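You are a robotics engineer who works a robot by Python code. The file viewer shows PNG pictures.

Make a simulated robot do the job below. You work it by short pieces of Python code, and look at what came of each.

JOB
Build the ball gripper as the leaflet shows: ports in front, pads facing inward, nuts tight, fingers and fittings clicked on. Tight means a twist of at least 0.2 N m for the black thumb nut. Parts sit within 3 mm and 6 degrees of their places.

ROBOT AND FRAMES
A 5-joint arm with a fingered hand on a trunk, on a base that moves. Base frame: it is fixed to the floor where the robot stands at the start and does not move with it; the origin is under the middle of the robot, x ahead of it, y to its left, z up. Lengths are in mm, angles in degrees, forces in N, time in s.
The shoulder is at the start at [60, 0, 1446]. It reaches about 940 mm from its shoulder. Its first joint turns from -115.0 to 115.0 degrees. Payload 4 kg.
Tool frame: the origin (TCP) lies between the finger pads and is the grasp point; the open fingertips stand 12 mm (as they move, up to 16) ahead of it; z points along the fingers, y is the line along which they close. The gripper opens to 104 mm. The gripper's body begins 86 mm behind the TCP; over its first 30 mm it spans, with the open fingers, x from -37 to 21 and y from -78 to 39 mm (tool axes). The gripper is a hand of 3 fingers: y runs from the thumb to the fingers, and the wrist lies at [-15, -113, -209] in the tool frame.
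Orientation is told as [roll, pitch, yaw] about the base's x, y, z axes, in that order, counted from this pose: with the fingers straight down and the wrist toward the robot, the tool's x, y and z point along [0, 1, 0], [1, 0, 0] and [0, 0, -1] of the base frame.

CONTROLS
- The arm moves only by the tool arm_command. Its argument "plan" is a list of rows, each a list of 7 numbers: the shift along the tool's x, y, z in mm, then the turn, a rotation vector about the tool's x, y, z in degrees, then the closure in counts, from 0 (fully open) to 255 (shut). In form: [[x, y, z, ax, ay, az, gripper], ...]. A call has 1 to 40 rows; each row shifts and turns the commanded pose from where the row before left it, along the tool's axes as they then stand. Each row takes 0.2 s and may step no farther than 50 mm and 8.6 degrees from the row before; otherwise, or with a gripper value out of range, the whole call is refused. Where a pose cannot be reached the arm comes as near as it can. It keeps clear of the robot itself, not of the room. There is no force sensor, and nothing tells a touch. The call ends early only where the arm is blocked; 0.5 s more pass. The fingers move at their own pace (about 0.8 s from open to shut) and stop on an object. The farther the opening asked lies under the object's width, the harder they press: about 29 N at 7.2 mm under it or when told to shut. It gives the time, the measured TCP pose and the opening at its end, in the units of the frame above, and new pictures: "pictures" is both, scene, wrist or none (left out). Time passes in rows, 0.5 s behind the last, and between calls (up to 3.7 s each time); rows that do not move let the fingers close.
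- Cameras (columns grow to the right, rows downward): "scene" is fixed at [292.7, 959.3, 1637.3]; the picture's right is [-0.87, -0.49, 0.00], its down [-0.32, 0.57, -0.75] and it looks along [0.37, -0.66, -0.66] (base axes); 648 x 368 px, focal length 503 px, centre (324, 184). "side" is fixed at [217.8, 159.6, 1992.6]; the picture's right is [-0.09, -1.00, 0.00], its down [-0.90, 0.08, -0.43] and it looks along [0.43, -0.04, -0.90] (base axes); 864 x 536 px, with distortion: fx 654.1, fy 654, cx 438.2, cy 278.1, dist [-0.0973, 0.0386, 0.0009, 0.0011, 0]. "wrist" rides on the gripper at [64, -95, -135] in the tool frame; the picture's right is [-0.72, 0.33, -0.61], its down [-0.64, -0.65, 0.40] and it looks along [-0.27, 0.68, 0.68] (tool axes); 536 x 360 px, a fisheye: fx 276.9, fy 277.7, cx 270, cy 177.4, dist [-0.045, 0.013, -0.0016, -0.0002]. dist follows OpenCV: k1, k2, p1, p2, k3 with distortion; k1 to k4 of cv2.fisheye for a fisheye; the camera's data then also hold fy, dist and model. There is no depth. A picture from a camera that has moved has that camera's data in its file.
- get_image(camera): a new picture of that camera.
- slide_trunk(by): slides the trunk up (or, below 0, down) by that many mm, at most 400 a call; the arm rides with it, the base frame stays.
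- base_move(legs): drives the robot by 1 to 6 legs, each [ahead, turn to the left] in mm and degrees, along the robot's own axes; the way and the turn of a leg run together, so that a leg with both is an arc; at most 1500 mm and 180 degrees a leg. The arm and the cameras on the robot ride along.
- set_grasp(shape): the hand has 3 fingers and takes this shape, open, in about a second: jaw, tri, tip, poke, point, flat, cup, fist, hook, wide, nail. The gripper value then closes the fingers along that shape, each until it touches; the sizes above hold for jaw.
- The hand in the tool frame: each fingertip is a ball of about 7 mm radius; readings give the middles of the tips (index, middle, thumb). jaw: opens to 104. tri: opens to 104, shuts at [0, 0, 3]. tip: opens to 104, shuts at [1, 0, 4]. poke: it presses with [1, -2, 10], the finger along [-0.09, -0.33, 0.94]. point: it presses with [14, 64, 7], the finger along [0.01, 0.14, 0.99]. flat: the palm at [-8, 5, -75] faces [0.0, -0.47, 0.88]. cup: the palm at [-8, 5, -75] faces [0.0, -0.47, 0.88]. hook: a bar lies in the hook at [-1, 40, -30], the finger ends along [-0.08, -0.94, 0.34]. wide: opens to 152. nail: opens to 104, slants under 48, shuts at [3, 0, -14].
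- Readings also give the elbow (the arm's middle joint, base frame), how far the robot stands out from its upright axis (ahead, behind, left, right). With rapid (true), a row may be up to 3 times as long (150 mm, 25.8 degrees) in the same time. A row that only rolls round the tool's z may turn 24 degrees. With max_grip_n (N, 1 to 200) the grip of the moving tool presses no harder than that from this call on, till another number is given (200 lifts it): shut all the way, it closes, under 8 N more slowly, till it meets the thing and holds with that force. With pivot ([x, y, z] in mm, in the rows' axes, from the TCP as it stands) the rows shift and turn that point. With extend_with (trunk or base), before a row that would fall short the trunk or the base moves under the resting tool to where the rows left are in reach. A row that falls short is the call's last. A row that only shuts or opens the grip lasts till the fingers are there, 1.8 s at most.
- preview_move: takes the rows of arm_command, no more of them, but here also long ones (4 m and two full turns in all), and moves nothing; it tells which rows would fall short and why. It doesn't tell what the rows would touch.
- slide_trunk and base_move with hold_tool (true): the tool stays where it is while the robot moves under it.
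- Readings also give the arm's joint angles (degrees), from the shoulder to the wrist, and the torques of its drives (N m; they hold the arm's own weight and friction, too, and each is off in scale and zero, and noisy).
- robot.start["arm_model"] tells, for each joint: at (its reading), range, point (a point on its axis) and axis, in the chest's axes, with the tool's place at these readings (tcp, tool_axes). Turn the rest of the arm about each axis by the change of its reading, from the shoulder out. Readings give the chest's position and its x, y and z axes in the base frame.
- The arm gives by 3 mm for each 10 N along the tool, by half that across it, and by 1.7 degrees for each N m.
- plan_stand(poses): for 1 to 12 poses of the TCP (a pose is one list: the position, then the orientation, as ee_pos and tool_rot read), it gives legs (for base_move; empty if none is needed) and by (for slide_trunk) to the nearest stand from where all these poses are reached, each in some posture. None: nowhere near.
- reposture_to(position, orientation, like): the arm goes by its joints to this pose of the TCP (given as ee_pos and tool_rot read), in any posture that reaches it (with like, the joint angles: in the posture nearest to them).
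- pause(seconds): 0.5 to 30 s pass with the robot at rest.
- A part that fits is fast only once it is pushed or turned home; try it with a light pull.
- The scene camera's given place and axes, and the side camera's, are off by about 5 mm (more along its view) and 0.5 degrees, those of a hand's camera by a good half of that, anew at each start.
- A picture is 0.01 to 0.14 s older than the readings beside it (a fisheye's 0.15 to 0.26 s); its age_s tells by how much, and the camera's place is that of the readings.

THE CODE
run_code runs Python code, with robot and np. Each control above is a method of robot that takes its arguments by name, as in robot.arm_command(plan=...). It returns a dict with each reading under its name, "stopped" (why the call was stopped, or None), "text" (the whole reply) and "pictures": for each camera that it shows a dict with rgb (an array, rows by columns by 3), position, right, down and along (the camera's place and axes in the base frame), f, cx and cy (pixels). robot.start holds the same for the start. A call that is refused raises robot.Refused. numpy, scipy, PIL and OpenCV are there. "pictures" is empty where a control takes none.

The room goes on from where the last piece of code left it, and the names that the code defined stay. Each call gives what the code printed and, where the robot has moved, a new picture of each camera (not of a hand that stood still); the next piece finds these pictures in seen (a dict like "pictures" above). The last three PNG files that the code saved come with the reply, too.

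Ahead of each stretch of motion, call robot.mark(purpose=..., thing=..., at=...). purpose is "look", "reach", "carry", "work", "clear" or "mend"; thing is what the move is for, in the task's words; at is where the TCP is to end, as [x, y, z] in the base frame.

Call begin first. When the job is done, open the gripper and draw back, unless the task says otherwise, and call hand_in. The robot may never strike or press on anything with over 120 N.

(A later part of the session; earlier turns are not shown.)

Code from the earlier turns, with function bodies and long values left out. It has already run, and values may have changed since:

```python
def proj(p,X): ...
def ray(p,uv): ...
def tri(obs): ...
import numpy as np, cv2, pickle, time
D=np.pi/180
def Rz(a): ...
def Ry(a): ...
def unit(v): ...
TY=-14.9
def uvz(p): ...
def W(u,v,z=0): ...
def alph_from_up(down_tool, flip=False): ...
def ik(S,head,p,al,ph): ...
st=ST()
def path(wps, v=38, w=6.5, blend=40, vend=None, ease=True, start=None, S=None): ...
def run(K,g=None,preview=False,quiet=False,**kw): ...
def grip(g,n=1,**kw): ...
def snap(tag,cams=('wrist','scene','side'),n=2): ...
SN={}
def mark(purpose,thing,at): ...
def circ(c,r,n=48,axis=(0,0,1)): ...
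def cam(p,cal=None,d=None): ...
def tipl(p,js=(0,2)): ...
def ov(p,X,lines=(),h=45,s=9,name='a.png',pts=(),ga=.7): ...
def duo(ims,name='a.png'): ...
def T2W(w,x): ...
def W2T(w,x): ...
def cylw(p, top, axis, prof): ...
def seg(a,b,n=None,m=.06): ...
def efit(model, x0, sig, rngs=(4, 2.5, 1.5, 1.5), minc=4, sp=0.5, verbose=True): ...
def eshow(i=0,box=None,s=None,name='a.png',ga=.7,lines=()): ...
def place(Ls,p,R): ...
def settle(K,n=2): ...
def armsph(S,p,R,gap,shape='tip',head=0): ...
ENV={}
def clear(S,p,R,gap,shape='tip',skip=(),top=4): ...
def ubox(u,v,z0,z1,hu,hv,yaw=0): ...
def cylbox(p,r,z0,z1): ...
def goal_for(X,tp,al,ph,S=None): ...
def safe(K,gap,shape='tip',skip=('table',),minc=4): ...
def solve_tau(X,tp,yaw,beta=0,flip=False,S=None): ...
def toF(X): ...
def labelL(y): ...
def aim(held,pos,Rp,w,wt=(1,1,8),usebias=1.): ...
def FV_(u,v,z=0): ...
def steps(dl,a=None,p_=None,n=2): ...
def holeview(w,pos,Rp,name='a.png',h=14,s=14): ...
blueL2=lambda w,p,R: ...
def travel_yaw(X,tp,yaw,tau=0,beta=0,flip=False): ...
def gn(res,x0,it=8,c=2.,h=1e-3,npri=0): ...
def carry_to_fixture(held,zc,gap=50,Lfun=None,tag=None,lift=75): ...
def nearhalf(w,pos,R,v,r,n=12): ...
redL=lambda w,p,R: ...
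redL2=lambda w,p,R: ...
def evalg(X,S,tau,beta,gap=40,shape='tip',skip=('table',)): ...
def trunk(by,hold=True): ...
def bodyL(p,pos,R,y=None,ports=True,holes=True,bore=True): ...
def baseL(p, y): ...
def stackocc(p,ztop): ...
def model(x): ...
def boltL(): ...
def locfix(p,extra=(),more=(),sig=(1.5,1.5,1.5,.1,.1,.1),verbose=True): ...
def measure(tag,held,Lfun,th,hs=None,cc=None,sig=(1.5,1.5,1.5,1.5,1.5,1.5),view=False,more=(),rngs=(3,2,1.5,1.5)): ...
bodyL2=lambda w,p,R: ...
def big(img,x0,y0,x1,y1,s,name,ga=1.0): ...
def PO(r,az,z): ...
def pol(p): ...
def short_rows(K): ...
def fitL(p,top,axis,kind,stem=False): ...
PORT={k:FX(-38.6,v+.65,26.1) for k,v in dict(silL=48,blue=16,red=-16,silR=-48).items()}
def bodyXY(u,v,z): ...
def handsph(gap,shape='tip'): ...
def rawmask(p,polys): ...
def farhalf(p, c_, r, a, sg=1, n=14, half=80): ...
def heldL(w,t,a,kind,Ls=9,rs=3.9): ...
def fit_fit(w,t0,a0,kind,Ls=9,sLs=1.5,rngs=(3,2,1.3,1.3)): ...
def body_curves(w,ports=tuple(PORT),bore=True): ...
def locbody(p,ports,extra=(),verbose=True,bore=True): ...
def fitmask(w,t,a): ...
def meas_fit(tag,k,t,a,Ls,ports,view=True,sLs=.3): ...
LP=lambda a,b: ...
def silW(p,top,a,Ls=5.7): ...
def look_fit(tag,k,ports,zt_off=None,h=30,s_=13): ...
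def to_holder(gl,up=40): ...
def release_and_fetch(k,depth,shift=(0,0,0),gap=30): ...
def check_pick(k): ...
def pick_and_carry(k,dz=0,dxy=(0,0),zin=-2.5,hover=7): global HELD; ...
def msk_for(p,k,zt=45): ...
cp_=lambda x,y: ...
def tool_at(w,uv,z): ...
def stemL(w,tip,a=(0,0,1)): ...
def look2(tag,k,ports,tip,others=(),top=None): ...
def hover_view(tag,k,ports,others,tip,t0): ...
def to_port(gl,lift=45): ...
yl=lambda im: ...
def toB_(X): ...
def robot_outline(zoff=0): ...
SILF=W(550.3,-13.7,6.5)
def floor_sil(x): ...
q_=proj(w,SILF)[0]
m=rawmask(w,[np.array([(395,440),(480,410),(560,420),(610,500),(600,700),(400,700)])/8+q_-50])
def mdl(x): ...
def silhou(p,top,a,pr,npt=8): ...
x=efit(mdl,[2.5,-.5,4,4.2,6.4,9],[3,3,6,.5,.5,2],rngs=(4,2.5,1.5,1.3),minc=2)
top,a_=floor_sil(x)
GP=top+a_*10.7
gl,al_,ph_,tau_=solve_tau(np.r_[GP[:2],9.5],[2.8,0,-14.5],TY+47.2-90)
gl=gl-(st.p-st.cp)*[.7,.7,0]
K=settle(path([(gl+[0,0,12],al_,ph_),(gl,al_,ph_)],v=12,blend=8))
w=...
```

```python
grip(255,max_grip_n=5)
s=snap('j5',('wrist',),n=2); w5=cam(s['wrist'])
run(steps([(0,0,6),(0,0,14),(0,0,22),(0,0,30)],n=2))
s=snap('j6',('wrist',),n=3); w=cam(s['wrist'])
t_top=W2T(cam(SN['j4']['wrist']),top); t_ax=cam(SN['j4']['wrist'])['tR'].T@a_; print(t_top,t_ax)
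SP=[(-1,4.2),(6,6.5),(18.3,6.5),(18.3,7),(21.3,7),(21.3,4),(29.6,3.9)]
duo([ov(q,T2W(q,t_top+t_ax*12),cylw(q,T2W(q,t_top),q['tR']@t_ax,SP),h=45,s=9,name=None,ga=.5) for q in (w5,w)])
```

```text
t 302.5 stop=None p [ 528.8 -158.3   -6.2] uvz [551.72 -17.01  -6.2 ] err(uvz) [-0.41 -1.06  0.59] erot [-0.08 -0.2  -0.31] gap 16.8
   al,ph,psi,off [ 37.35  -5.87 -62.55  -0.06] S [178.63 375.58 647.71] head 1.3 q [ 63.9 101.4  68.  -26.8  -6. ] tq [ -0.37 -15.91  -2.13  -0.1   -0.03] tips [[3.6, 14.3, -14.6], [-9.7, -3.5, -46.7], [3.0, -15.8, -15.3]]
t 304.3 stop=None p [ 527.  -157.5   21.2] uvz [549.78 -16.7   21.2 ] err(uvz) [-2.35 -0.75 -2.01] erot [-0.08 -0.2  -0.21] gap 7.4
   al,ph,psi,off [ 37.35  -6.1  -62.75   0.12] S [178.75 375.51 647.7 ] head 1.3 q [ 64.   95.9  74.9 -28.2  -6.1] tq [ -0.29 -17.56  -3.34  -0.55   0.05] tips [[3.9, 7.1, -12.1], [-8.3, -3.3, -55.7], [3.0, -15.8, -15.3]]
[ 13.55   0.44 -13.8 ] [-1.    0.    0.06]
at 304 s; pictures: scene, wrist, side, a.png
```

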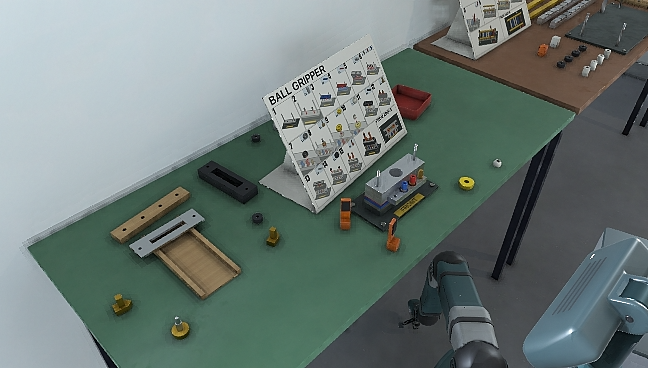

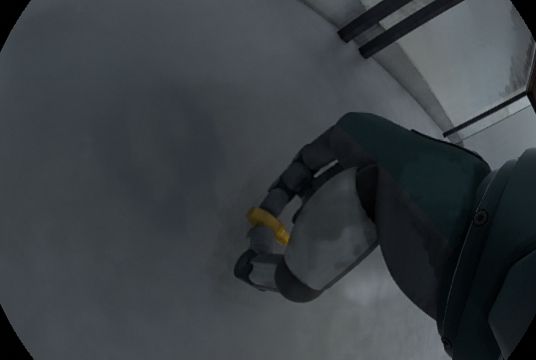

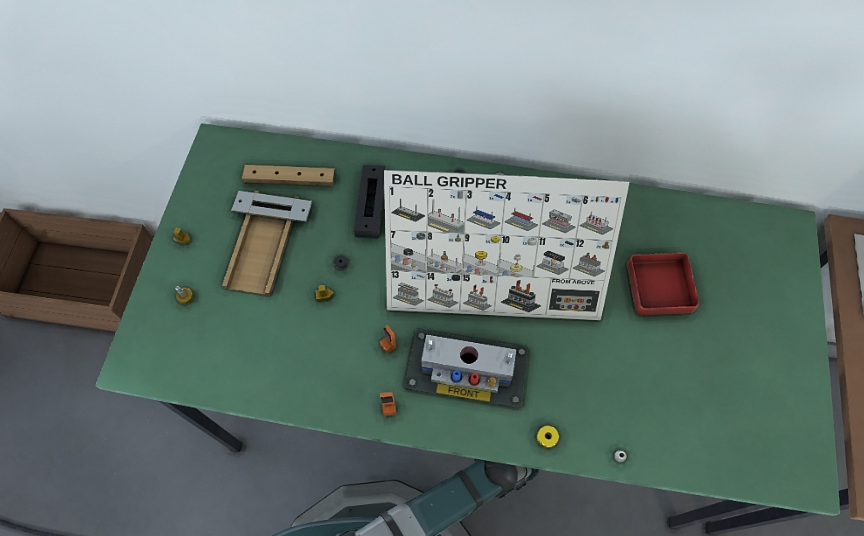

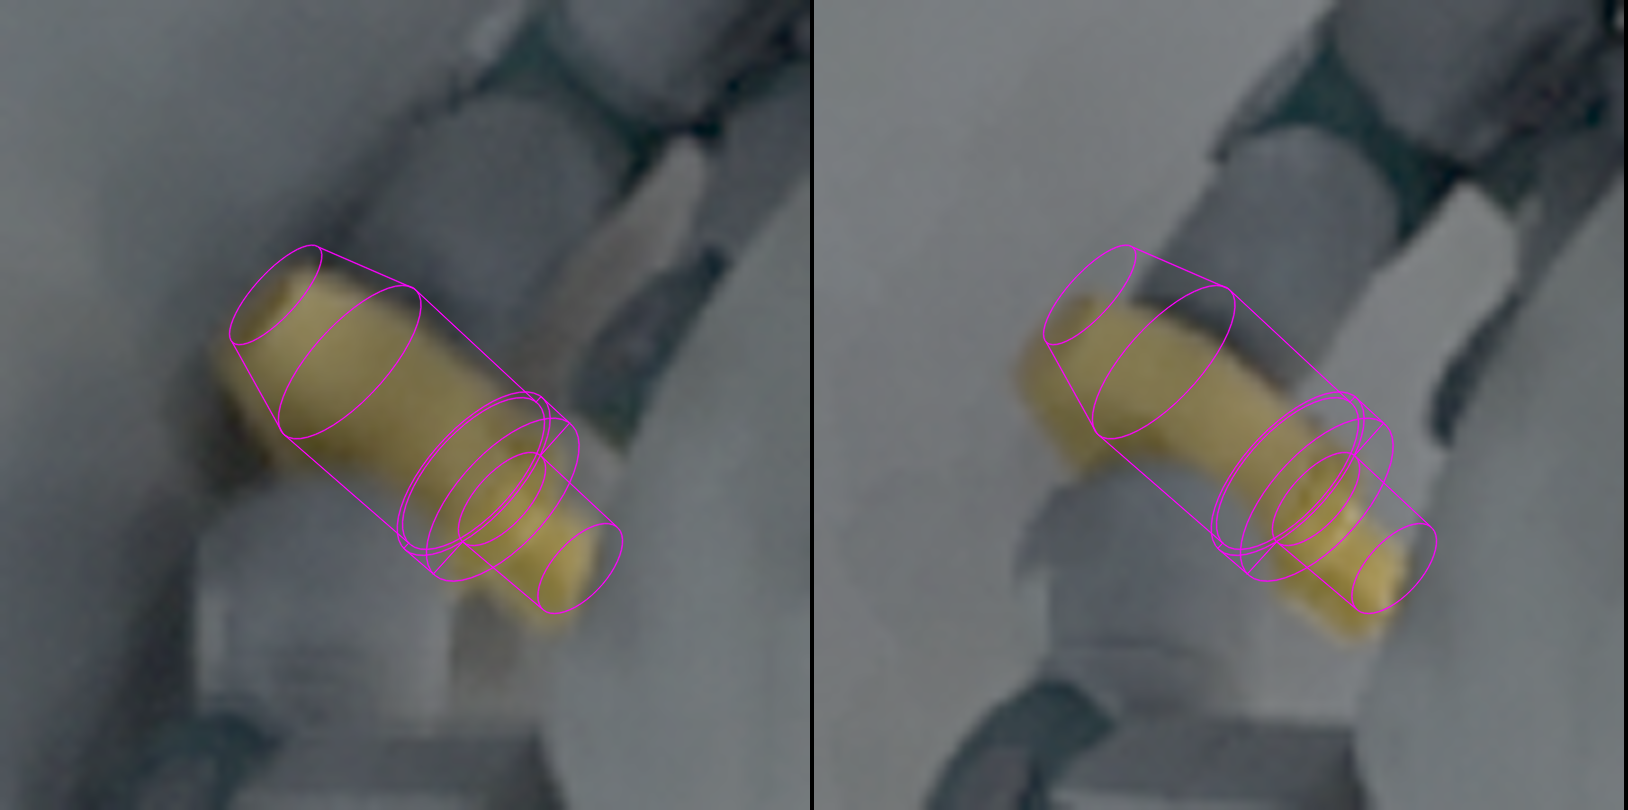

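```python
K=settle(path([(PO(520,-68,30),al_,ph_),(PO(490,-80,45),al_,ph_)],v=38,blend=60))
ok=safe(K,20); b_,t=short_rows(K); print(t)
def inhand(tags,box=(240,195,300,255),s_=9):
    duo([cv2.resize((np.clip(SN[t_]['wrist']['rgb'][box[1]:box[3],box[0]:box[2]]/np.percentile(SN[t_]['wrist']['rgb'][box[1]:box[3],box[0]:box[2]],99.5),0,1)**.7*255).astype(np.uint8),None,fx=s_,fy=s_,interpolation=cv2.INTER_CUBIC) for t_ in tags])
if ok and not b_:
    mark('mend','left silencer fitting',PORT['silL']+[0,0,20])
    run(K)
    s=snap('j7',('wrist',),n=3)
    inhand(['j6','j7'],s_=13)
    a=SN['j6']['wrist']['rgb'].astype(float); b_=SN['j7']['wrist']['rgb'].astype(float)
    def brass_c(im):
        c_=im[195:255,240:300]; y_=np.clip(((c_[...,0]+c_[...,1])/2-c_[...,2])/(c_.sum(-1)+30)-.04,0,.12); Y,X=np.mgrid[:60,:60]; return np.array([(y_*X).sum(),(y_*Y).sum(),y_.sum()**2])/y_.sum()
    print(brass_c(a),brass_c(b_))
```

```text
clear [(37.8, 'tabletop', 'upper', 0), (193.2, 'f2', 'upper', 0), (195.1, 'stack', 'upper', 0), (216.3, 'ledge', 'upper', 0)] reach 592 n 12 OK (array([ 65.,  90.,  76., -37.,  -6.]), array([ 97.,  95.,  90., -29.,  -6.]))
every row is in reach
t 307.0 stop=None p [ 227.8 -174.1   45.5] uvz [ 264.91 -109.67   45.5 ] err(uvz) [ 1.07 -2.62  0.5 ] erot [ 0.29  0.09 -0.04] gap 7.4
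   al,ph,psi,off [ 36.86  -5.98 -96.09  -0.14] S [178.75 375.51 647.7 ] head 1.3 q [ 97.6  90.   89.3 -36.2  -6.1] tq [ -0.16 -16.83  -2.27  -0.5   -0.03] tips [[3.9, 7.1, -12.1], [-8.1, -3.2, -56.4], [3.0, -15.8, -15.3]]
[28.53 28.57 81.08] [28.9  28.76 81.7 ]
at 307 s; pictures: scene, wrist, side, a.png
```

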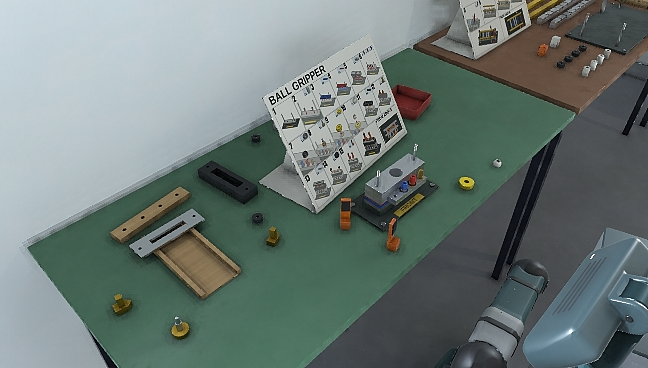

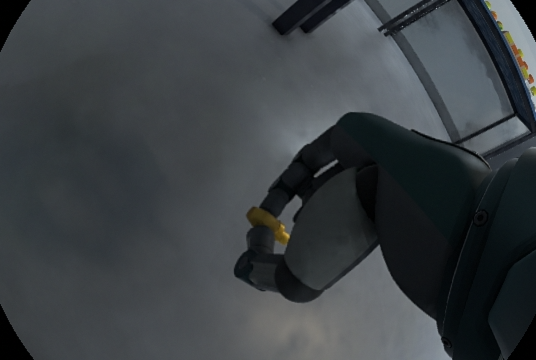

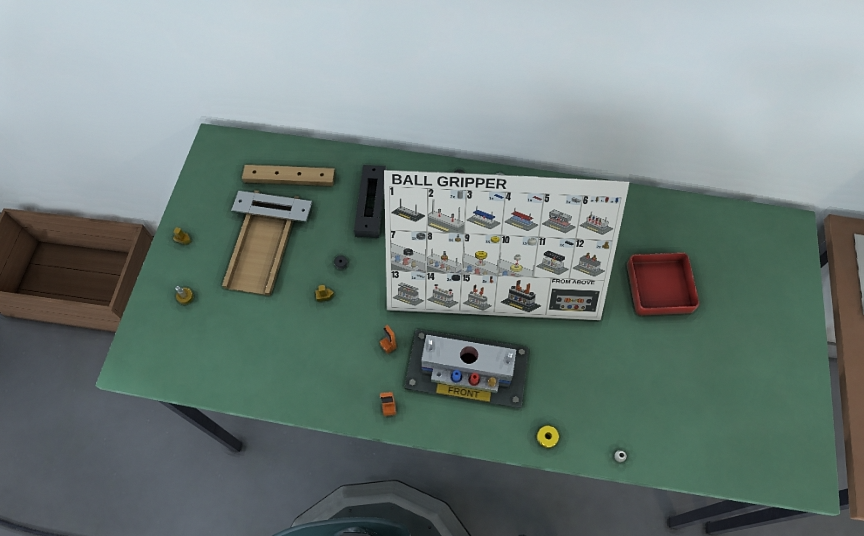

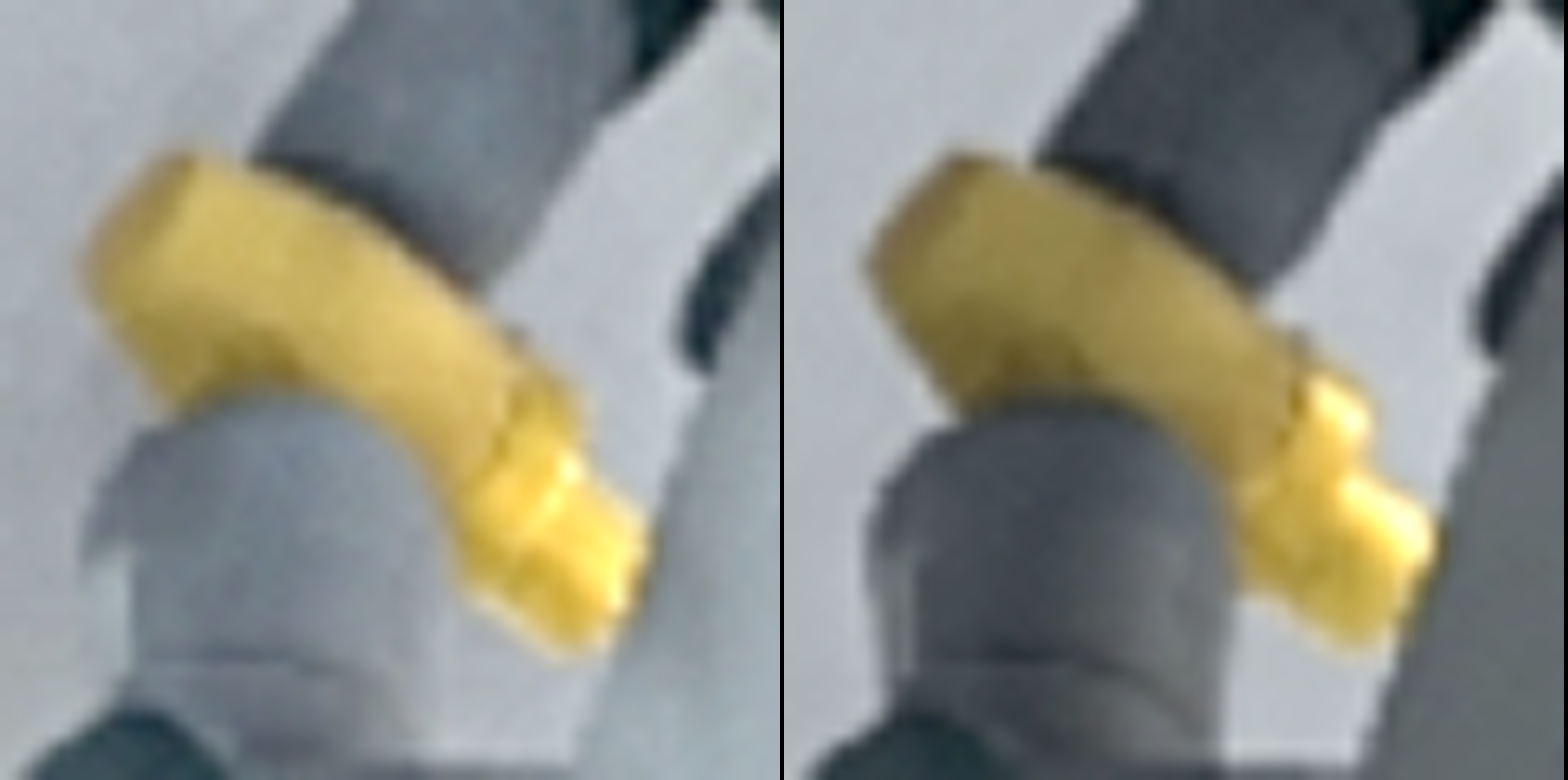

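```python
w=cam(SN['j7']['wrist'])
big(w['rgb']*2.2,215,100,395,320,6,'a.png',.8)
def tool_at_x(w,uv,x_):
    d=w['tR'].T@ray(w,uv); o=W2T(w,w['position']); return o+d*(x_-o[0])/d[0]
for nm,uv,xs in (('thumb tip',(260,240),(3,)),('thumb IP',(250,272),(3,8)),('thumb MP',(300,280),(3,8,12)),('idx DIP',(282,189),(3,6)),('idx PIP',(304,165),(3,6))):
    print(nm,[tool_at_x(w,np.array(uv,float),x_).round() for x_ in xs])
# the orange finger f2 in the side, scene and earlier wrist pictures
sd=cam(SN['j4']['side']) if 'side' in SN['j4'] else cam(SN['j3']['side']); sc=cam(SN['j3']['scene']); wi=cam(SN['h1']['wrist'])
X=W(457,351,835)
duo([ov(sd,X,[],h=20,s=13,name=None),ov(sc,X,[],h=24,s=11,name=None),ov(cam(SN['j1']['wrist']),X,[],h=32,s=8,name=None)],'b.png')
print(proj(sd,X),proj(sc,X),proj(cam(SN['j1']['wrist']),X),ENV['f2'])
```

```text
thumb tip [array([  3., -17., -16.])]
thumb IP [array([  3., -39., -20.]), array([  8., -44., -30.])]
thumb MP [array([  3., -50., -61.]), array([  8., -54., -67.]), array([ 12., -57., -72.])]
idx DIP [array([  3.,  25., -15.]), array([  6.,  19., -21.])]
idx PIP [array([  3.,  40., -31.]), array([  6.,  33., -36.])]
[[388.41 400.45]] [[391.27 234.15]] [[234.75 182.99]] (array([531.89, 221.69, 837.65]), array([[1., 0., 0.],
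       [0., 1., 0.],
       [0., 0., 1.]]), array([18.  , 18.  , 37.35]))
at 307 s; pictures: a.png, b.png
```

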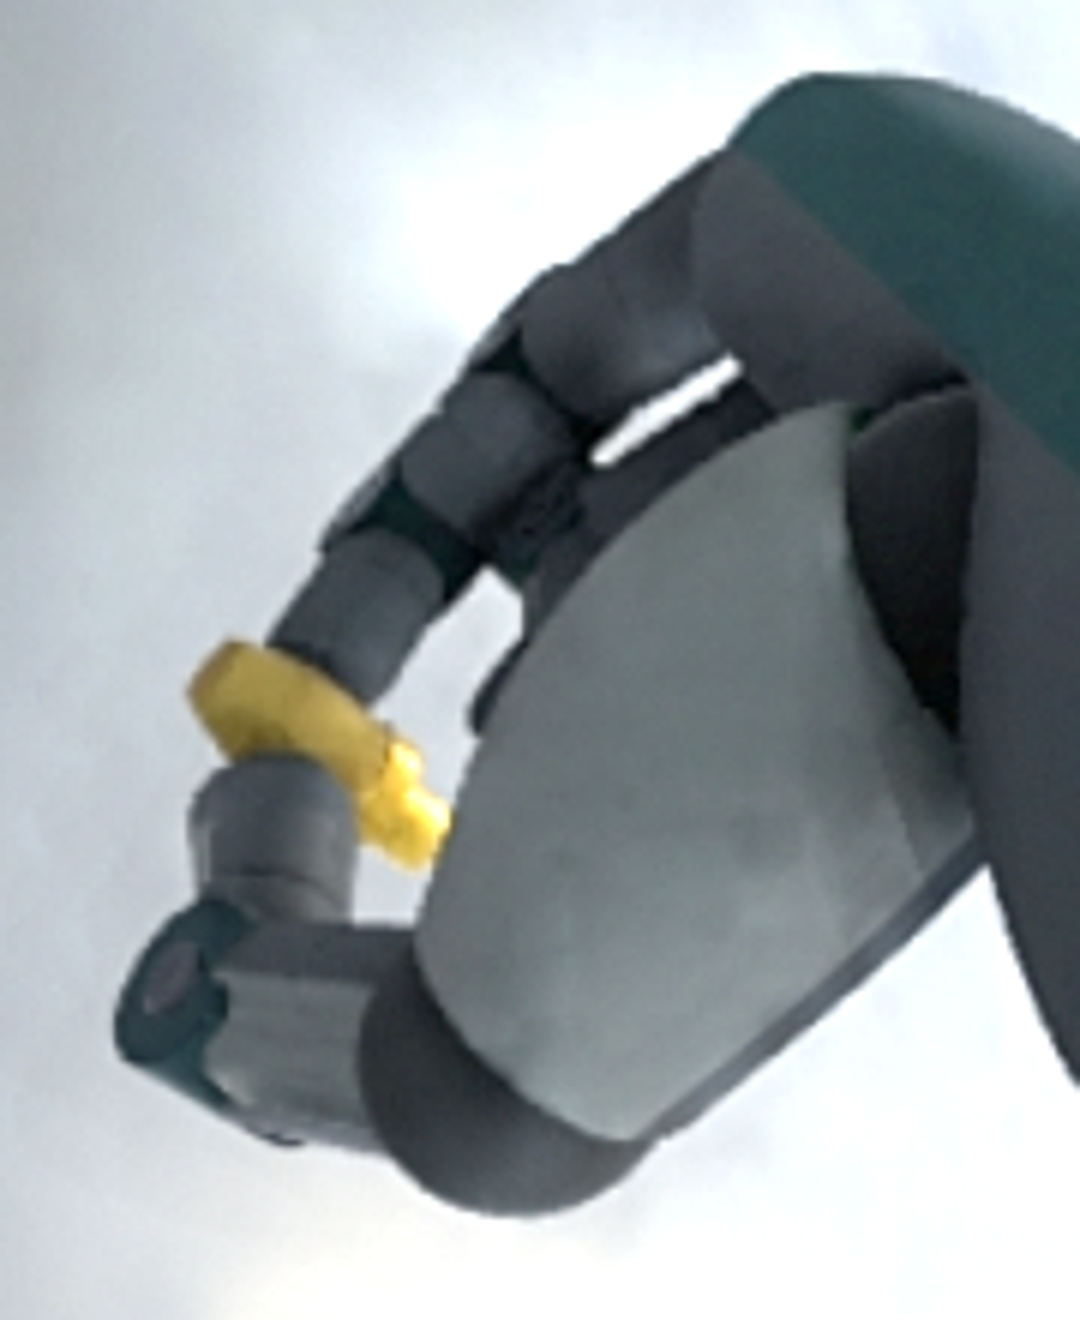

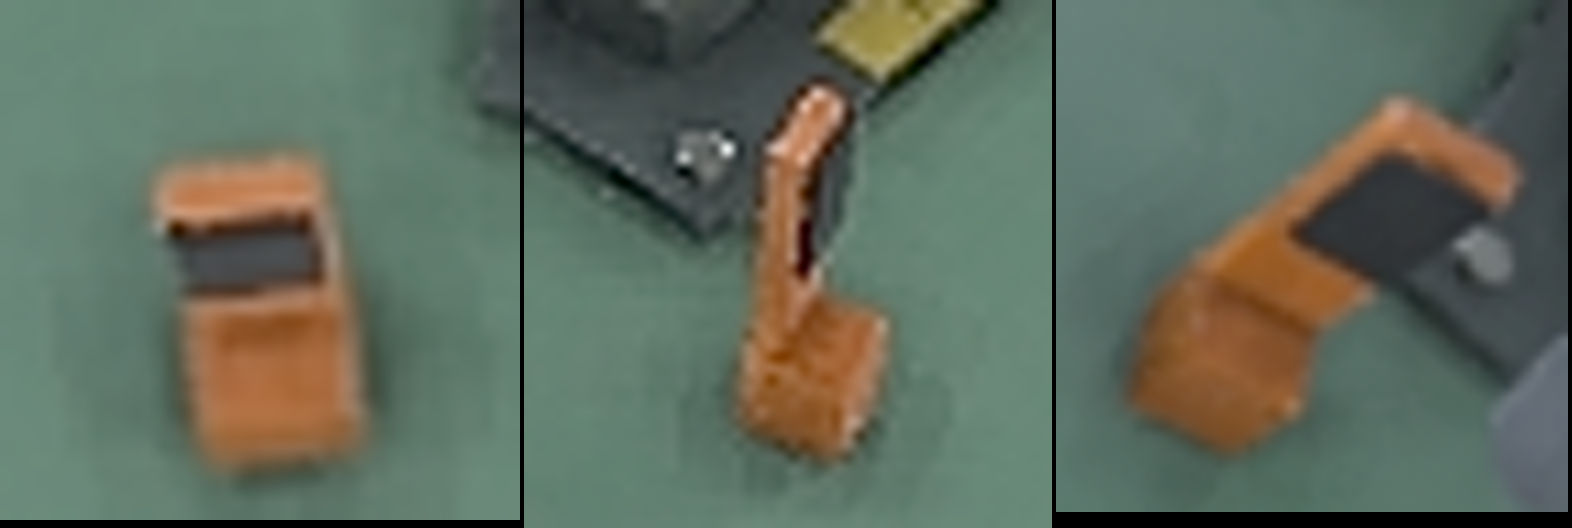

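```python
wj=cam(SN['j1']['wrist'])
X,e=tri([(sd,np.array([386.9,395.1])),(sc,np.array([392.9,221.7])),(wj,np.array([252.6,169.7]))]); print('blade top',uvz(X),e)
def visedges(p,c_,R_,hs,skipbottom=False):
    o=(p['position']-c_)@R_; L=[]
    for ax_ in range(3):
        i,j=[k_ for k_ in range(3) if k_!=ax_]
        for si in (1,-1):
            for sj in (1,-1):
                if o[i]*si>hs[i] or o[j]*sj>hs[j]:
                    if skipbottom and ((i==2 and si<0) or (j==2 and sj<0)): continue
                    a=np.zeros(3); a[i]=si*hs[i]; a[j]=sj*hs[j]; b=a.copy(); a[ax_]=-hs[ax_]; b[ax_]=hs[ax_]
                    L.append((c_+R_@a,c_+R_@b))
    return L
FD=np.array([12,11,20,7,66.])   # half length, half width, block height, blade thickness, total height
def fingerL(p,pos,R_,d=None,ref=None):
    d=FD if d is None else d; hl,hw,hb,tb_,H=d; L=[]
    o=(p['position']-(pos if ref is None else ref[0]))@(R_ if ref is None else ref[1])
    prof=[(-hl,0),(hl,0),(hl,hb),(-hl+tb_,hb),(-hl+tb_,H),(-hl,H)]   # x toward the pad side
    sy=1 if o[1]>0 else -1
    P=lambda k,s_:np.array([prof[k%6][0],s_*hw,prof[k%6][1]])
    vis=[]
    for k in range(6):
        e_=np.array(prof[(k+1)%6])-prof[k]; n_=np.array([e_[1],-e_[0]]); vis.append((np.array([o[0],o[2]])-prof[k])@n_>0)
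    for k in range(6):
        if abs(o[1])>hw or vis[k]: L.append(seg(P(k,sy),P(k+1,sy),8 if k in(3,5) else 5,m=.15))
        if vis[k]: L.append(seg(P(k,-sy),P(k+1,-sy),8 if k in(3,5) else 5,m=.15))
        if (vis[k] or vis[k-1]) and k!=3: L.append(seg(P(k,1),P(k,-1),6,m=.15))
    return place(L,pos,R_)
ZT0=799.9
FING={}
for nm,u0,v0,yw,views in (('f2',457,351,185,[sd,sc,wj]),('f1',578,374,115,[sd,sc,wj,cam(SN['t0']['wrist']),cam(SN['i1']['wrist'])])):
    p0=W(u0,v0,ZT0); ref=(p0,Rz(yw))
    x=efit(lambda x:[(c_,fingerL(c_,p0+[x[0],x[1],0],Rz(yw+x[2]),x[3:],ref),None) for c_ in views],np.r_[0,0,0,FD],[4,4,8,2,2,3,1.5,6],rngs=(5,3,2,1.5))
    FING[nm]=np.r_[p0+[x[0],x[1],0],yw+x[2]]; print(nm,uvz(FING[nm][:3]),FING[nm][3],x[3:]); FD=x[3:]
    duo([eshow(i,name=None,s=6) for i in range(len(views))],'a.png' if nm=='f2' else 'b.png')
```

```text
blade top [456.78 351.07 874.55] [-0.15 -0.36  0.13 -0.25 -0.51  0.48]
efit [-6.67  1.7  -2.55 11.2  11.07 19.38  7.77 75.98] sd [0.15 0.11 0.62 0.14 0.1  0.46 0.26 0.31] n 242 med|e| 0.35
f2 [450.11 350.93 799.9 ] 182.45229290389136 [11.2  11.07 19.38  7.77 75.98]
efit [-6.52  4.1   4.08 12.21 11.06 22.01  7.34 75.88] sd [0.1  0.07 0.39 0.08 0.07 0.26 0.16 0.18] n 334 med|e| 0.49
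f1 [570.65 376.28 799.9 ] 119.08262841872053 [12.21 11.06 22.01  7.34 75.88]
at 307 s; pictures: a.png, b.png
```

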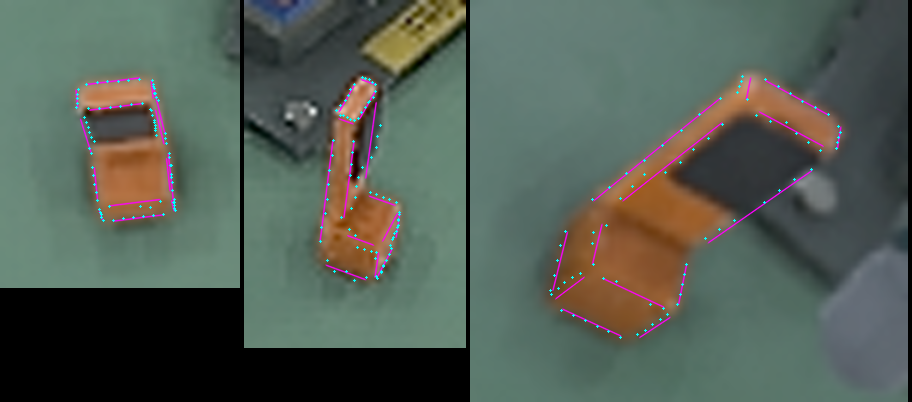

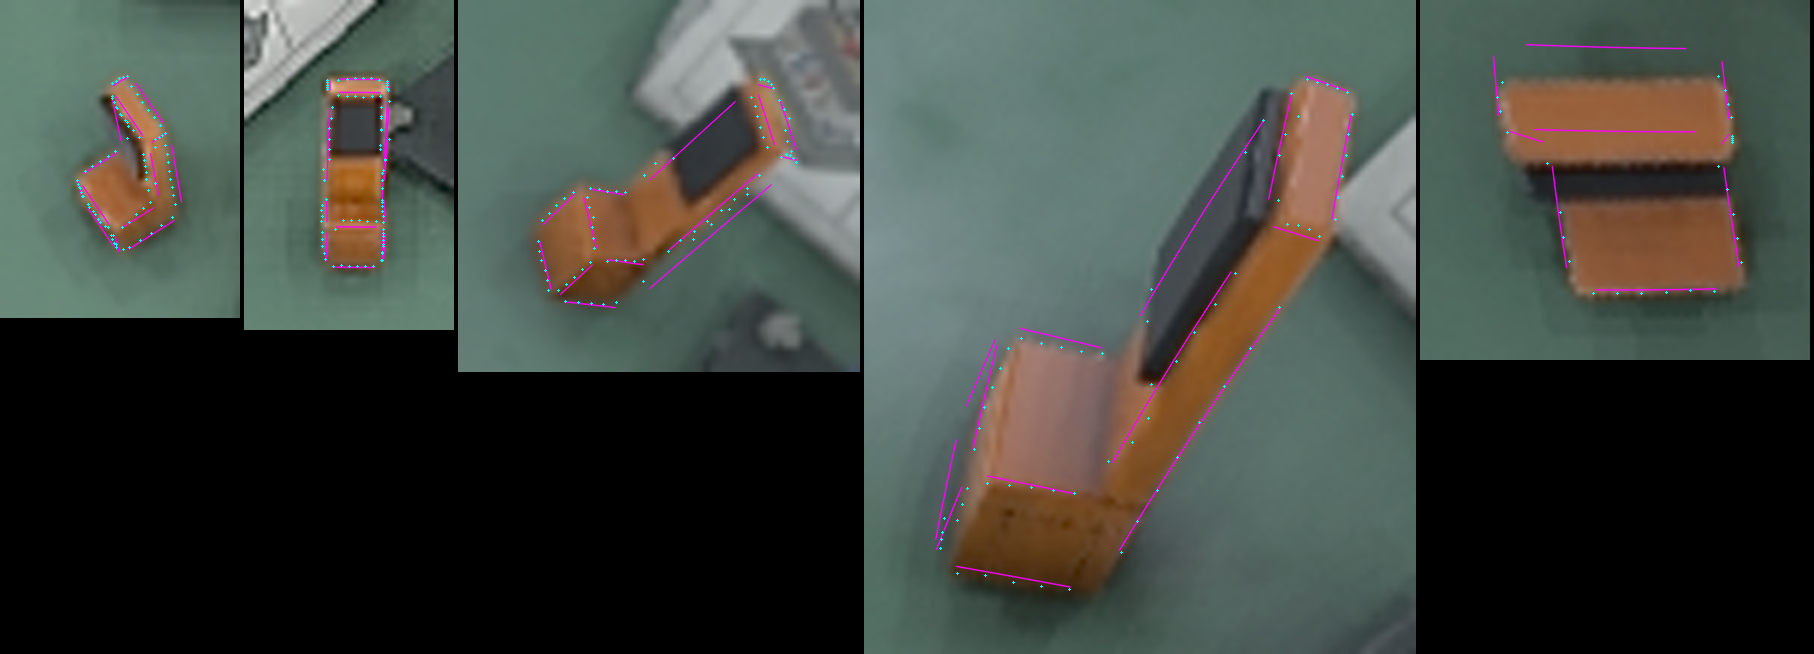

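```python
ENV['f2']=(W(457.3,351,838),Rz(182.5),np.array([16,11.5,38]))
wa=cam(SN['f1']['wrist']); wb=cam(SN['j1']['wrist']); 
def ringL(p,c_,R,rh,h):
    return [circ(c_,R,40),circ(c_,rh,20),farhalf(p,c_-[0,0,h],R,np.array([0,0,-1.]),1,14,60)]
Y0=W(448,56,815); views=[wa,wb,sd,sc]
x=efit(lambda x:[(c_,ringL(c_,Y0+x[:3],x[3],x[4],x[5])[:2],None) for c_ in views],[0,0,0,18,5.5,8],[3,3,3,2,1.5,4],rngs=(3,2,1.5,1.3))
YEL=Y0+x[:3]; print(uvz(YEL),x[3:])
duo([ov(c_,YEL,ringL(c_,YEL,x[3],x[4],x[5])+[circ(np.r_[YEL[:2],800],15.5)],h=h_,s=int(200/h_),name=None,ga=.8) for c_,h_ in zip(views,(25,20,16,14))])
t_top=np.array([13.7,-2.5,-13]); t_ax=unit([-1,0,.06]); t_tip=t_top+t_ax*29.6
for extra in (0,6):
  dn=Ry(extra)@t_ax; alh,phh=alph_from_up(dn); print('down in tool',dn,alh,phh)
  for Su,Sv in ((179,375),(90,350),(30,332)):
    for zS in (1050,1150,1250,1350):
        S2=W(Su,Sv,zS); gl=goal_for(YEL,t_tip,alh,phh,S2); I=ik(S2,st.head,gl,alh,phh)
        print(Su,zS,I['q'].round(),I['d'].round(),'wrist',uvz(I['w']).round())
```

```text
efit [-0.75  1.61  0.66 18.97  5.94  8.  ] sd [0.1  0.16 0.22 0.09 0.12 4.  ] n 247 med|e| 0.26
[446.86  57.36 815.66] [18.97  5.94  8.  ]
down in tool [-1.    0.    0.06] 87.2583758526156 87.93201081972686
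179 1050 [  70.   65.  143. -115.   88.] 292.0 wrist [290. 221. 828.]
179 1150 [  70.   84.  128. -118.   88.] 374.0 wrist [290. 221. 828.]
179 1250 [  70.  100.  109. -116.   88.] 463.0 wrist [290. 221. 828.]
179 1350 [  70.  115.   87. -110.   88.] 555.0 wrist [290. 221. 828.]
90 1050 [  59.   62.  137. -107.   88.] 324.0 wrist [262. 189. 828.]
90 1150 [  59.   81.  123. -110.   88.] 399.0 wrist [262. 189. 828.]
90 1250 [  59.   97.  105. -109.   88.] 483.0 wrist [262. 189. 828.]
90 1350 [  59.  114.   82. -103.   88.] 573.0 wrist [262. 189. 828.]
30 1050 [  53.   61.  132. -100.   88.] 352.0 wrist [249. 168. 828.]
30 1150 [  53.   79.  118. -104.   88.] 422.0 wrist [249. 168. 828.]
30 1250 [  53.   96.  100. -103.   88.] 503.0 wrist [249. 168. 828.]
30 1350 [ 53. 113.  77. -97.  88.] 589.0 wrist [249. 168. 828.]
down in tool [-0.99  0.    0.16] 82.47837602593818 84.28981592590908
179 1050 [  70.   61.  145. -109.   84.] 278.0 wrist [292. 220. 849.]
179 1150 [  70.   80.  131. -113.   84.] 357.0 wrist [292. 220. 849.]
179 1250 [  70.   96.  113. -112.   84.] 445.0 wrist [292. 220. 849.]
179 1350 [  70.  112.   92. -106.   84.] 537.0 wrist [292. 220. 849.]
90 1050 [  59.   58.  139. -100.   84.] 312.0 wrist [264. 187. 849.]
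90 1150 [  59.   77.  126. -105.   84.] 384.0 wrist [264. 187. 849.]
90 1250 [  59.   94.  108. -105.   84.] 467.0 wrist [264. 187. 849.]
90 1350 [  59.  110.   87. -100.   84.] 555.0 wrist [264. 187. 849.]
30 1050 [ 53.  57. 134. -93.  84.] 341.0 wrist [251. 167. 849.]
30 1150 [ 53.  75. 121. -99.  84.] 408.0 wrist [251. 167. 849.]
30 1250 [ 53.  92. 104. -99.  84.] 487.0 wrist [251. 167. 849.]
30 1350 [ 53. 109.  82. -94.  84.] 572.0 wrist [251. 167. 849.]
at 307 s; pictures: a.png
```

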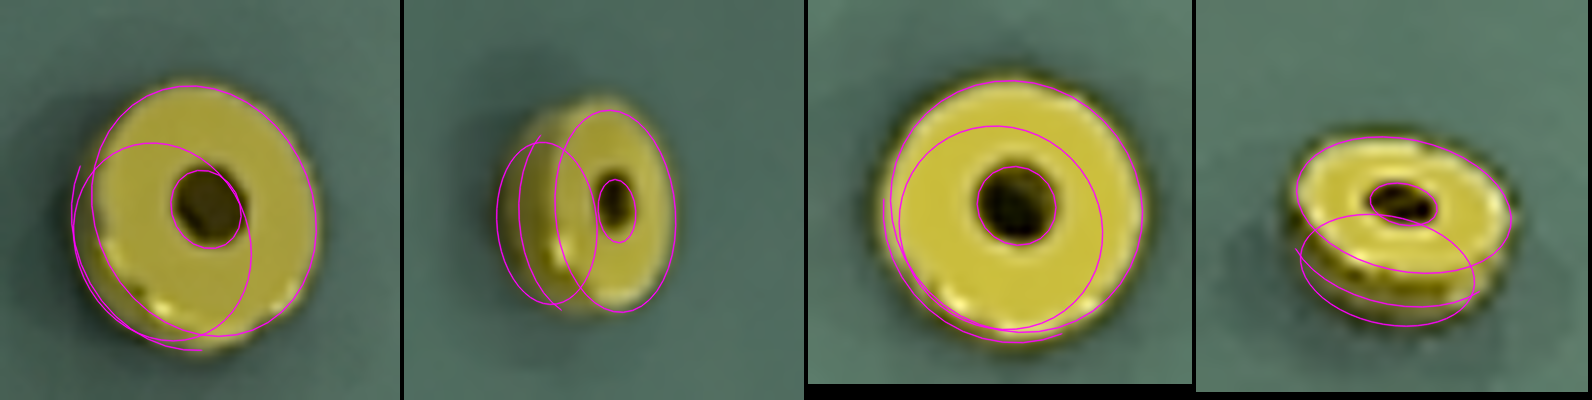

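```python
print([ (dz,clear(st.S+[0,0,dz],st.cp+[0,0,dz],st.cR,20,'tip',('table',),1)[0]) for dz in range(0,801,200)])
mark('mend','left silencer fitting',YEL+[0,0,20])
r=trunk(400,hold=False); s=snap('j8',('wrist',),n=2); c8=brass_c(s['wrist']['rgb'].astype(float)); print(c8)
if np.linalg.norm(c8[:2]-[28.9,28.76])<1.5 and c8[2]>50:
    r=trunk(398,hold=False); s=snap('j9',('wrist',),n=3); print(brass_c(s['wrist']['rgb'].astype(float)))
    inhand(['j7','j8','j9'],s_=9)
else: inhand(['j7','j8'],s_=13)
```

```text
[(0, [(118.6, 'tabletop', 'upper')]), (200, [(102.3, 'tabletop', 'upper')]), (400, [(103.7, 'tabletop', 'cam')]), (600, [(57.1, 'tabletop', 'cam')]), (800, [(124.2, 'tabletop', 'index')])]
t 312.5 stop=None p [ 226.8 -174.5  445.4] uvz [ 264.04 -110.31  445.4 ] err(uvz) [ 0.62 -0.62 -0.98] erot [ 0.3   0.04 -0.01] gap 6.9
   al,ph,psi,off [ 36.86  -6.09 -96.22  -0.07] S [ 178.6   376.09 1042.51] head 1.3 q [ 97.6  89.2  90.1 -36.2  -6.1] tq [ -0.68 -17.54  -1.87  -0.68   0.07] tips [[3.6, 7.1, -13.8], [-8.1, -3.2, -56.4], [4.3, -15.6, -14.5]]
[27.47 29.43 83.32]
at 312 s; pictures: scene, wrist, side, a.png
```

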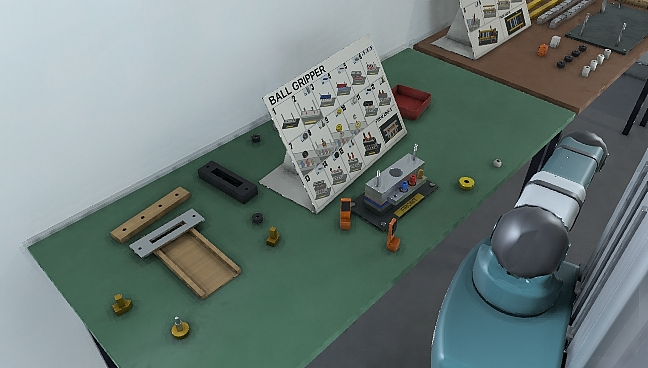

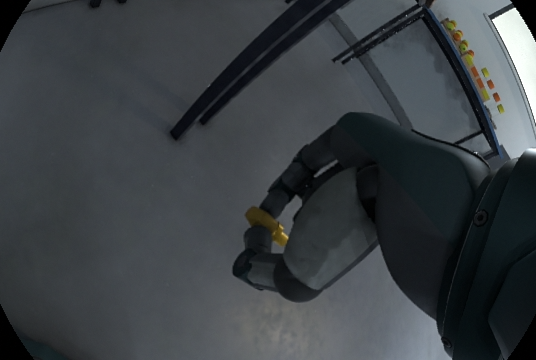

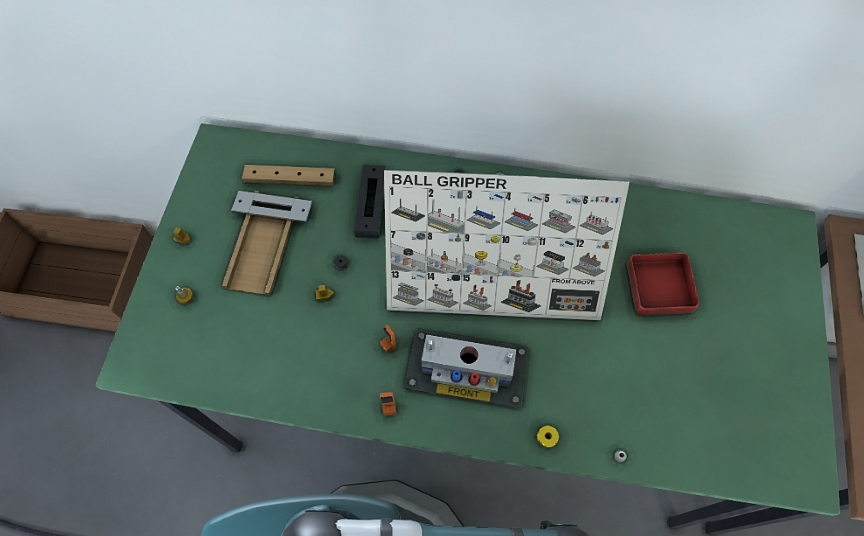

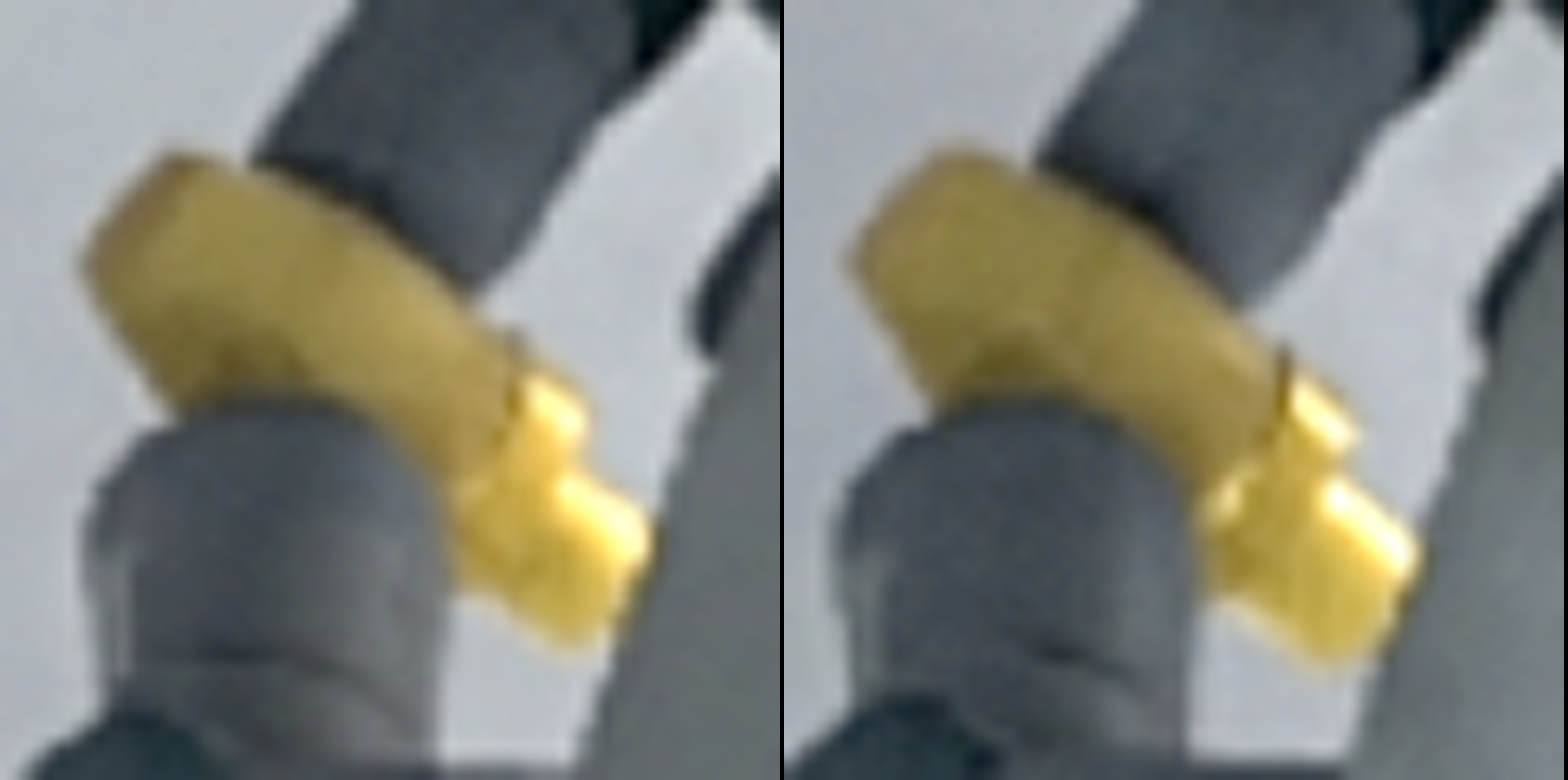

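```python
r=trunk(398,hold=False); s=snap('j9',('wrist',),n=2); c9=brass_c(s['wrist']['rgb'].astype(float)); print(c9)
ENV.pop('tabletop'); ENV['baseplate']=ubox(545,221,800,812,62,122); ENV['yel']=cylbox(YEL,19,800,815.6); ENV['ball']=cylbox(W(435,-77,0),10,800,818)
alh,phh=alph_from_up(Ry(3)@t_ax)
gl=goal_for(YEL+[0,0,14],t_tip,alh,phh)
K=settle(path([(PO(465,-66,900),55,35),(gl+[0,0,35],alh-2,phh-3),(gl,alh,phh)],v=45,w=8,blend=[60,25]))
ok=safe(K,40,skip=()); b_,t=short_rows(K); print(t)
if ok and not b_ and c9[2]>50:
    run(K)
    s=snap('k1',n=3); w=cam(s['wrist']); sc=cam(s['scene']); sd=cam(s['side'])
    duo([ov(c_,YEL+[0,0,20],ringL(c_,YEL,19,5.9,8)[:2]+cylw(c_,T2W(w,t_top),w['tR']@t_ax,SP),h=h_,s=int(270/h_),name=None,ga=.7) for c_,h_ in ((w,54),(sc,22),(sd,22))])
inhand_img=[t_ for t_ in ('j8','j9','k1') if t_ in SN]
```

```text
t 317.9 stop=None p [ 225.7 -173.7  844.3] uvz [ 262.78 -109.82  844.3 ] err(uvz) [-0.95 -0.12 -0.2 ] erot [ 0.2   0.02 -0.01] gap 7.3
   al,ph,psi,off [ 36.96  -6.45 -96.68   0.22] S [ 180.27  377.57 1441.6 ] head 1.3 q [ 97.6  89.4  89.9 -36.2  -6.2] tq [ -0.08 -17.61  -1.67  -0.68   0.02] tips [[3.6, 7.1, -13.8], [-8.1, -3.2, -56.4], [2.4, -15.8, -15.0]]
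[28.   28.59 79.61]
clear [(16.2, 'yel', 'middle', 13), (27.9, 'table', 'middle', 13), (31.7, 'baseplate', 'thumb', 13), (74.2, 'ledge', 'thumb', 13)] reach 620 n 16 OK (array([  71.,   88.,   67., -102.,   -2.]), array([ 97., 128., 104., -40.,  86.]))
every row is in reach
t 321.3 stop=None p [455.3 -68.3 843.7] uvz [457.55  51.07 843.7 ] err(uvz) [-0.92 -0.08 -0.44] erot [-0.01 -0.03  0.13] gap 7.3
   al,ph,psi,off [ 84.89  86.09 -69.7    0.52] S [ 180.27  377.57 1441.6 ] head 1.3 q [ 70.4 127.5  67.3 -99.6  86.2] tq [ -0.96 -10.79  -0.7   -0.94  -0.03] tips [[3.6, 7.1, -13.8], [-8.1, -3.2, -56.4], [2.4, -15.8, -15.0]]
at 321 s; pictures: scene, wrist, side, a.png
```

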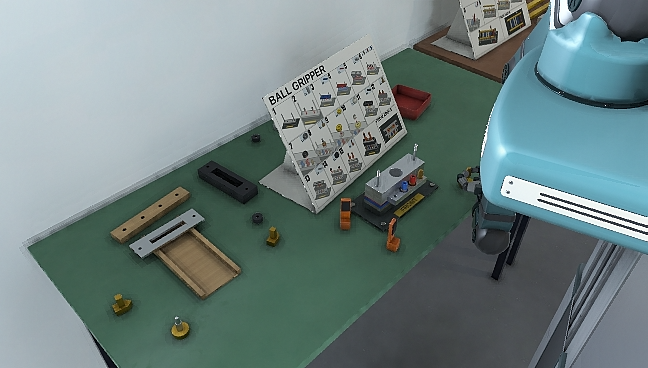

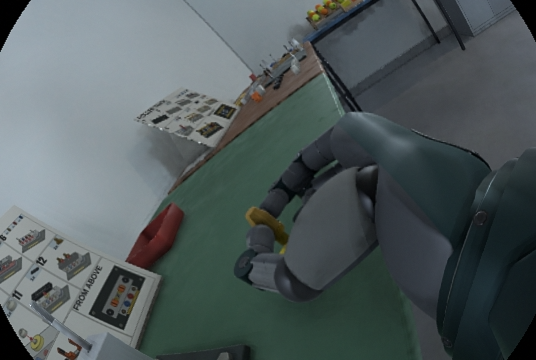

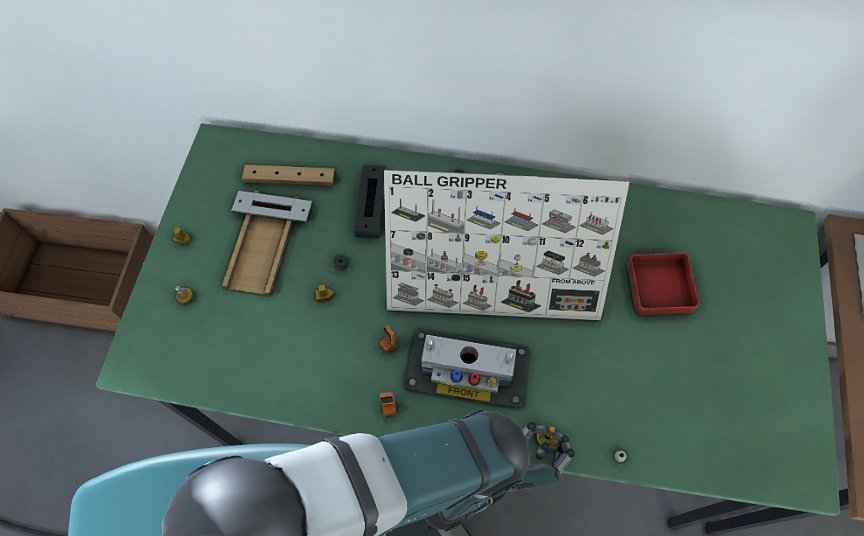

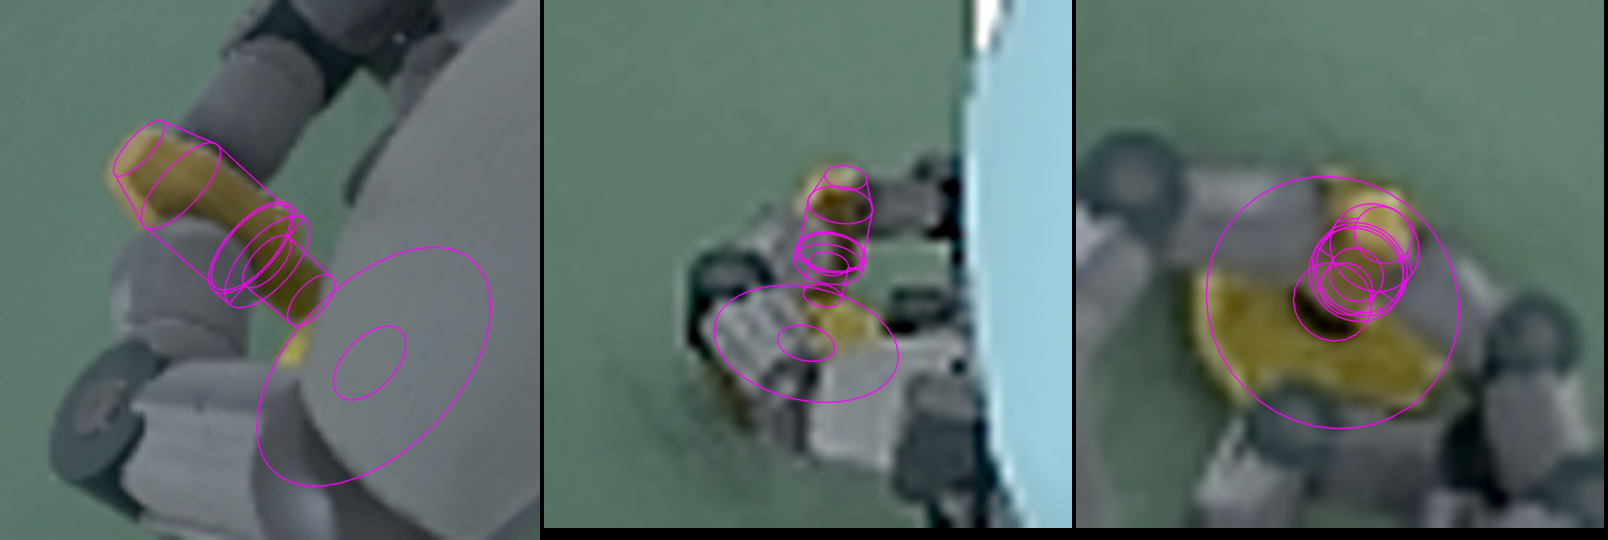

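```python
s=snap('k1',n=6); w=cam(s['wrist']); sc=cam(s['scene']); sd=cam(s['side'])
Xm=T2W(w,t_top+t_ax*-1)
obs=[(w,proj(w,Xm)[0]+np.array([-11,10])/5),(sc,proj(sc,Xm)[0]+np.array([-24,9])/12),(sd,proj(sd,Xm)[0]+np.array([-4,-23])/12)]
X,e=tri(obs); print('top rel ring',uvz(X-YEL),'model',uvz(Xm-YEL),e,'in tool',W2T(w,X))
X2,e=tri(obs[1:]); print('fixed cams only',uvz(X2-YEL),e)
P_=armsph(st.S,st.p,st.R,14)[0]
duo([ov(sd,YEL+W(-15,0,15),[circ(YEL,19.5),circ(YEL,5.9)],h=30,s=13,name=None,ga=.7),ov(sc,YEL+W(-15,0,15),[circ(YEL,19.5),circ(YEL,5.9)],h=26,s=15,name=None,ga=.7)])
print('middle tip',uvz(T2W(w,st.tips[1])-YEL))
ov(w,T2W(w,t_top+t_ax*15),cylw(w,T2W(w,t_top),w['tR']@t_ax,SP)+[circ(YEL,19.5),circ(YEL,5.9)],h=45,s=11,name='b.png',ga=.6);
```

```text
top rel ring [ 3.83  0.24 42.28] model [ 0.59 -0.57 44.11] [ 0.07  3.3   0.54 -0.61 -0.1   0.25] in tool [ 13.2   -4.23 -10.02]
fixed cams only [ 5.03 -0.27 39.35] [ 0.01  0.   -0.   -0.01]
middle tip [-42.8   13.51  26.28]
at 321 s; pictures: a.png, b.png
```

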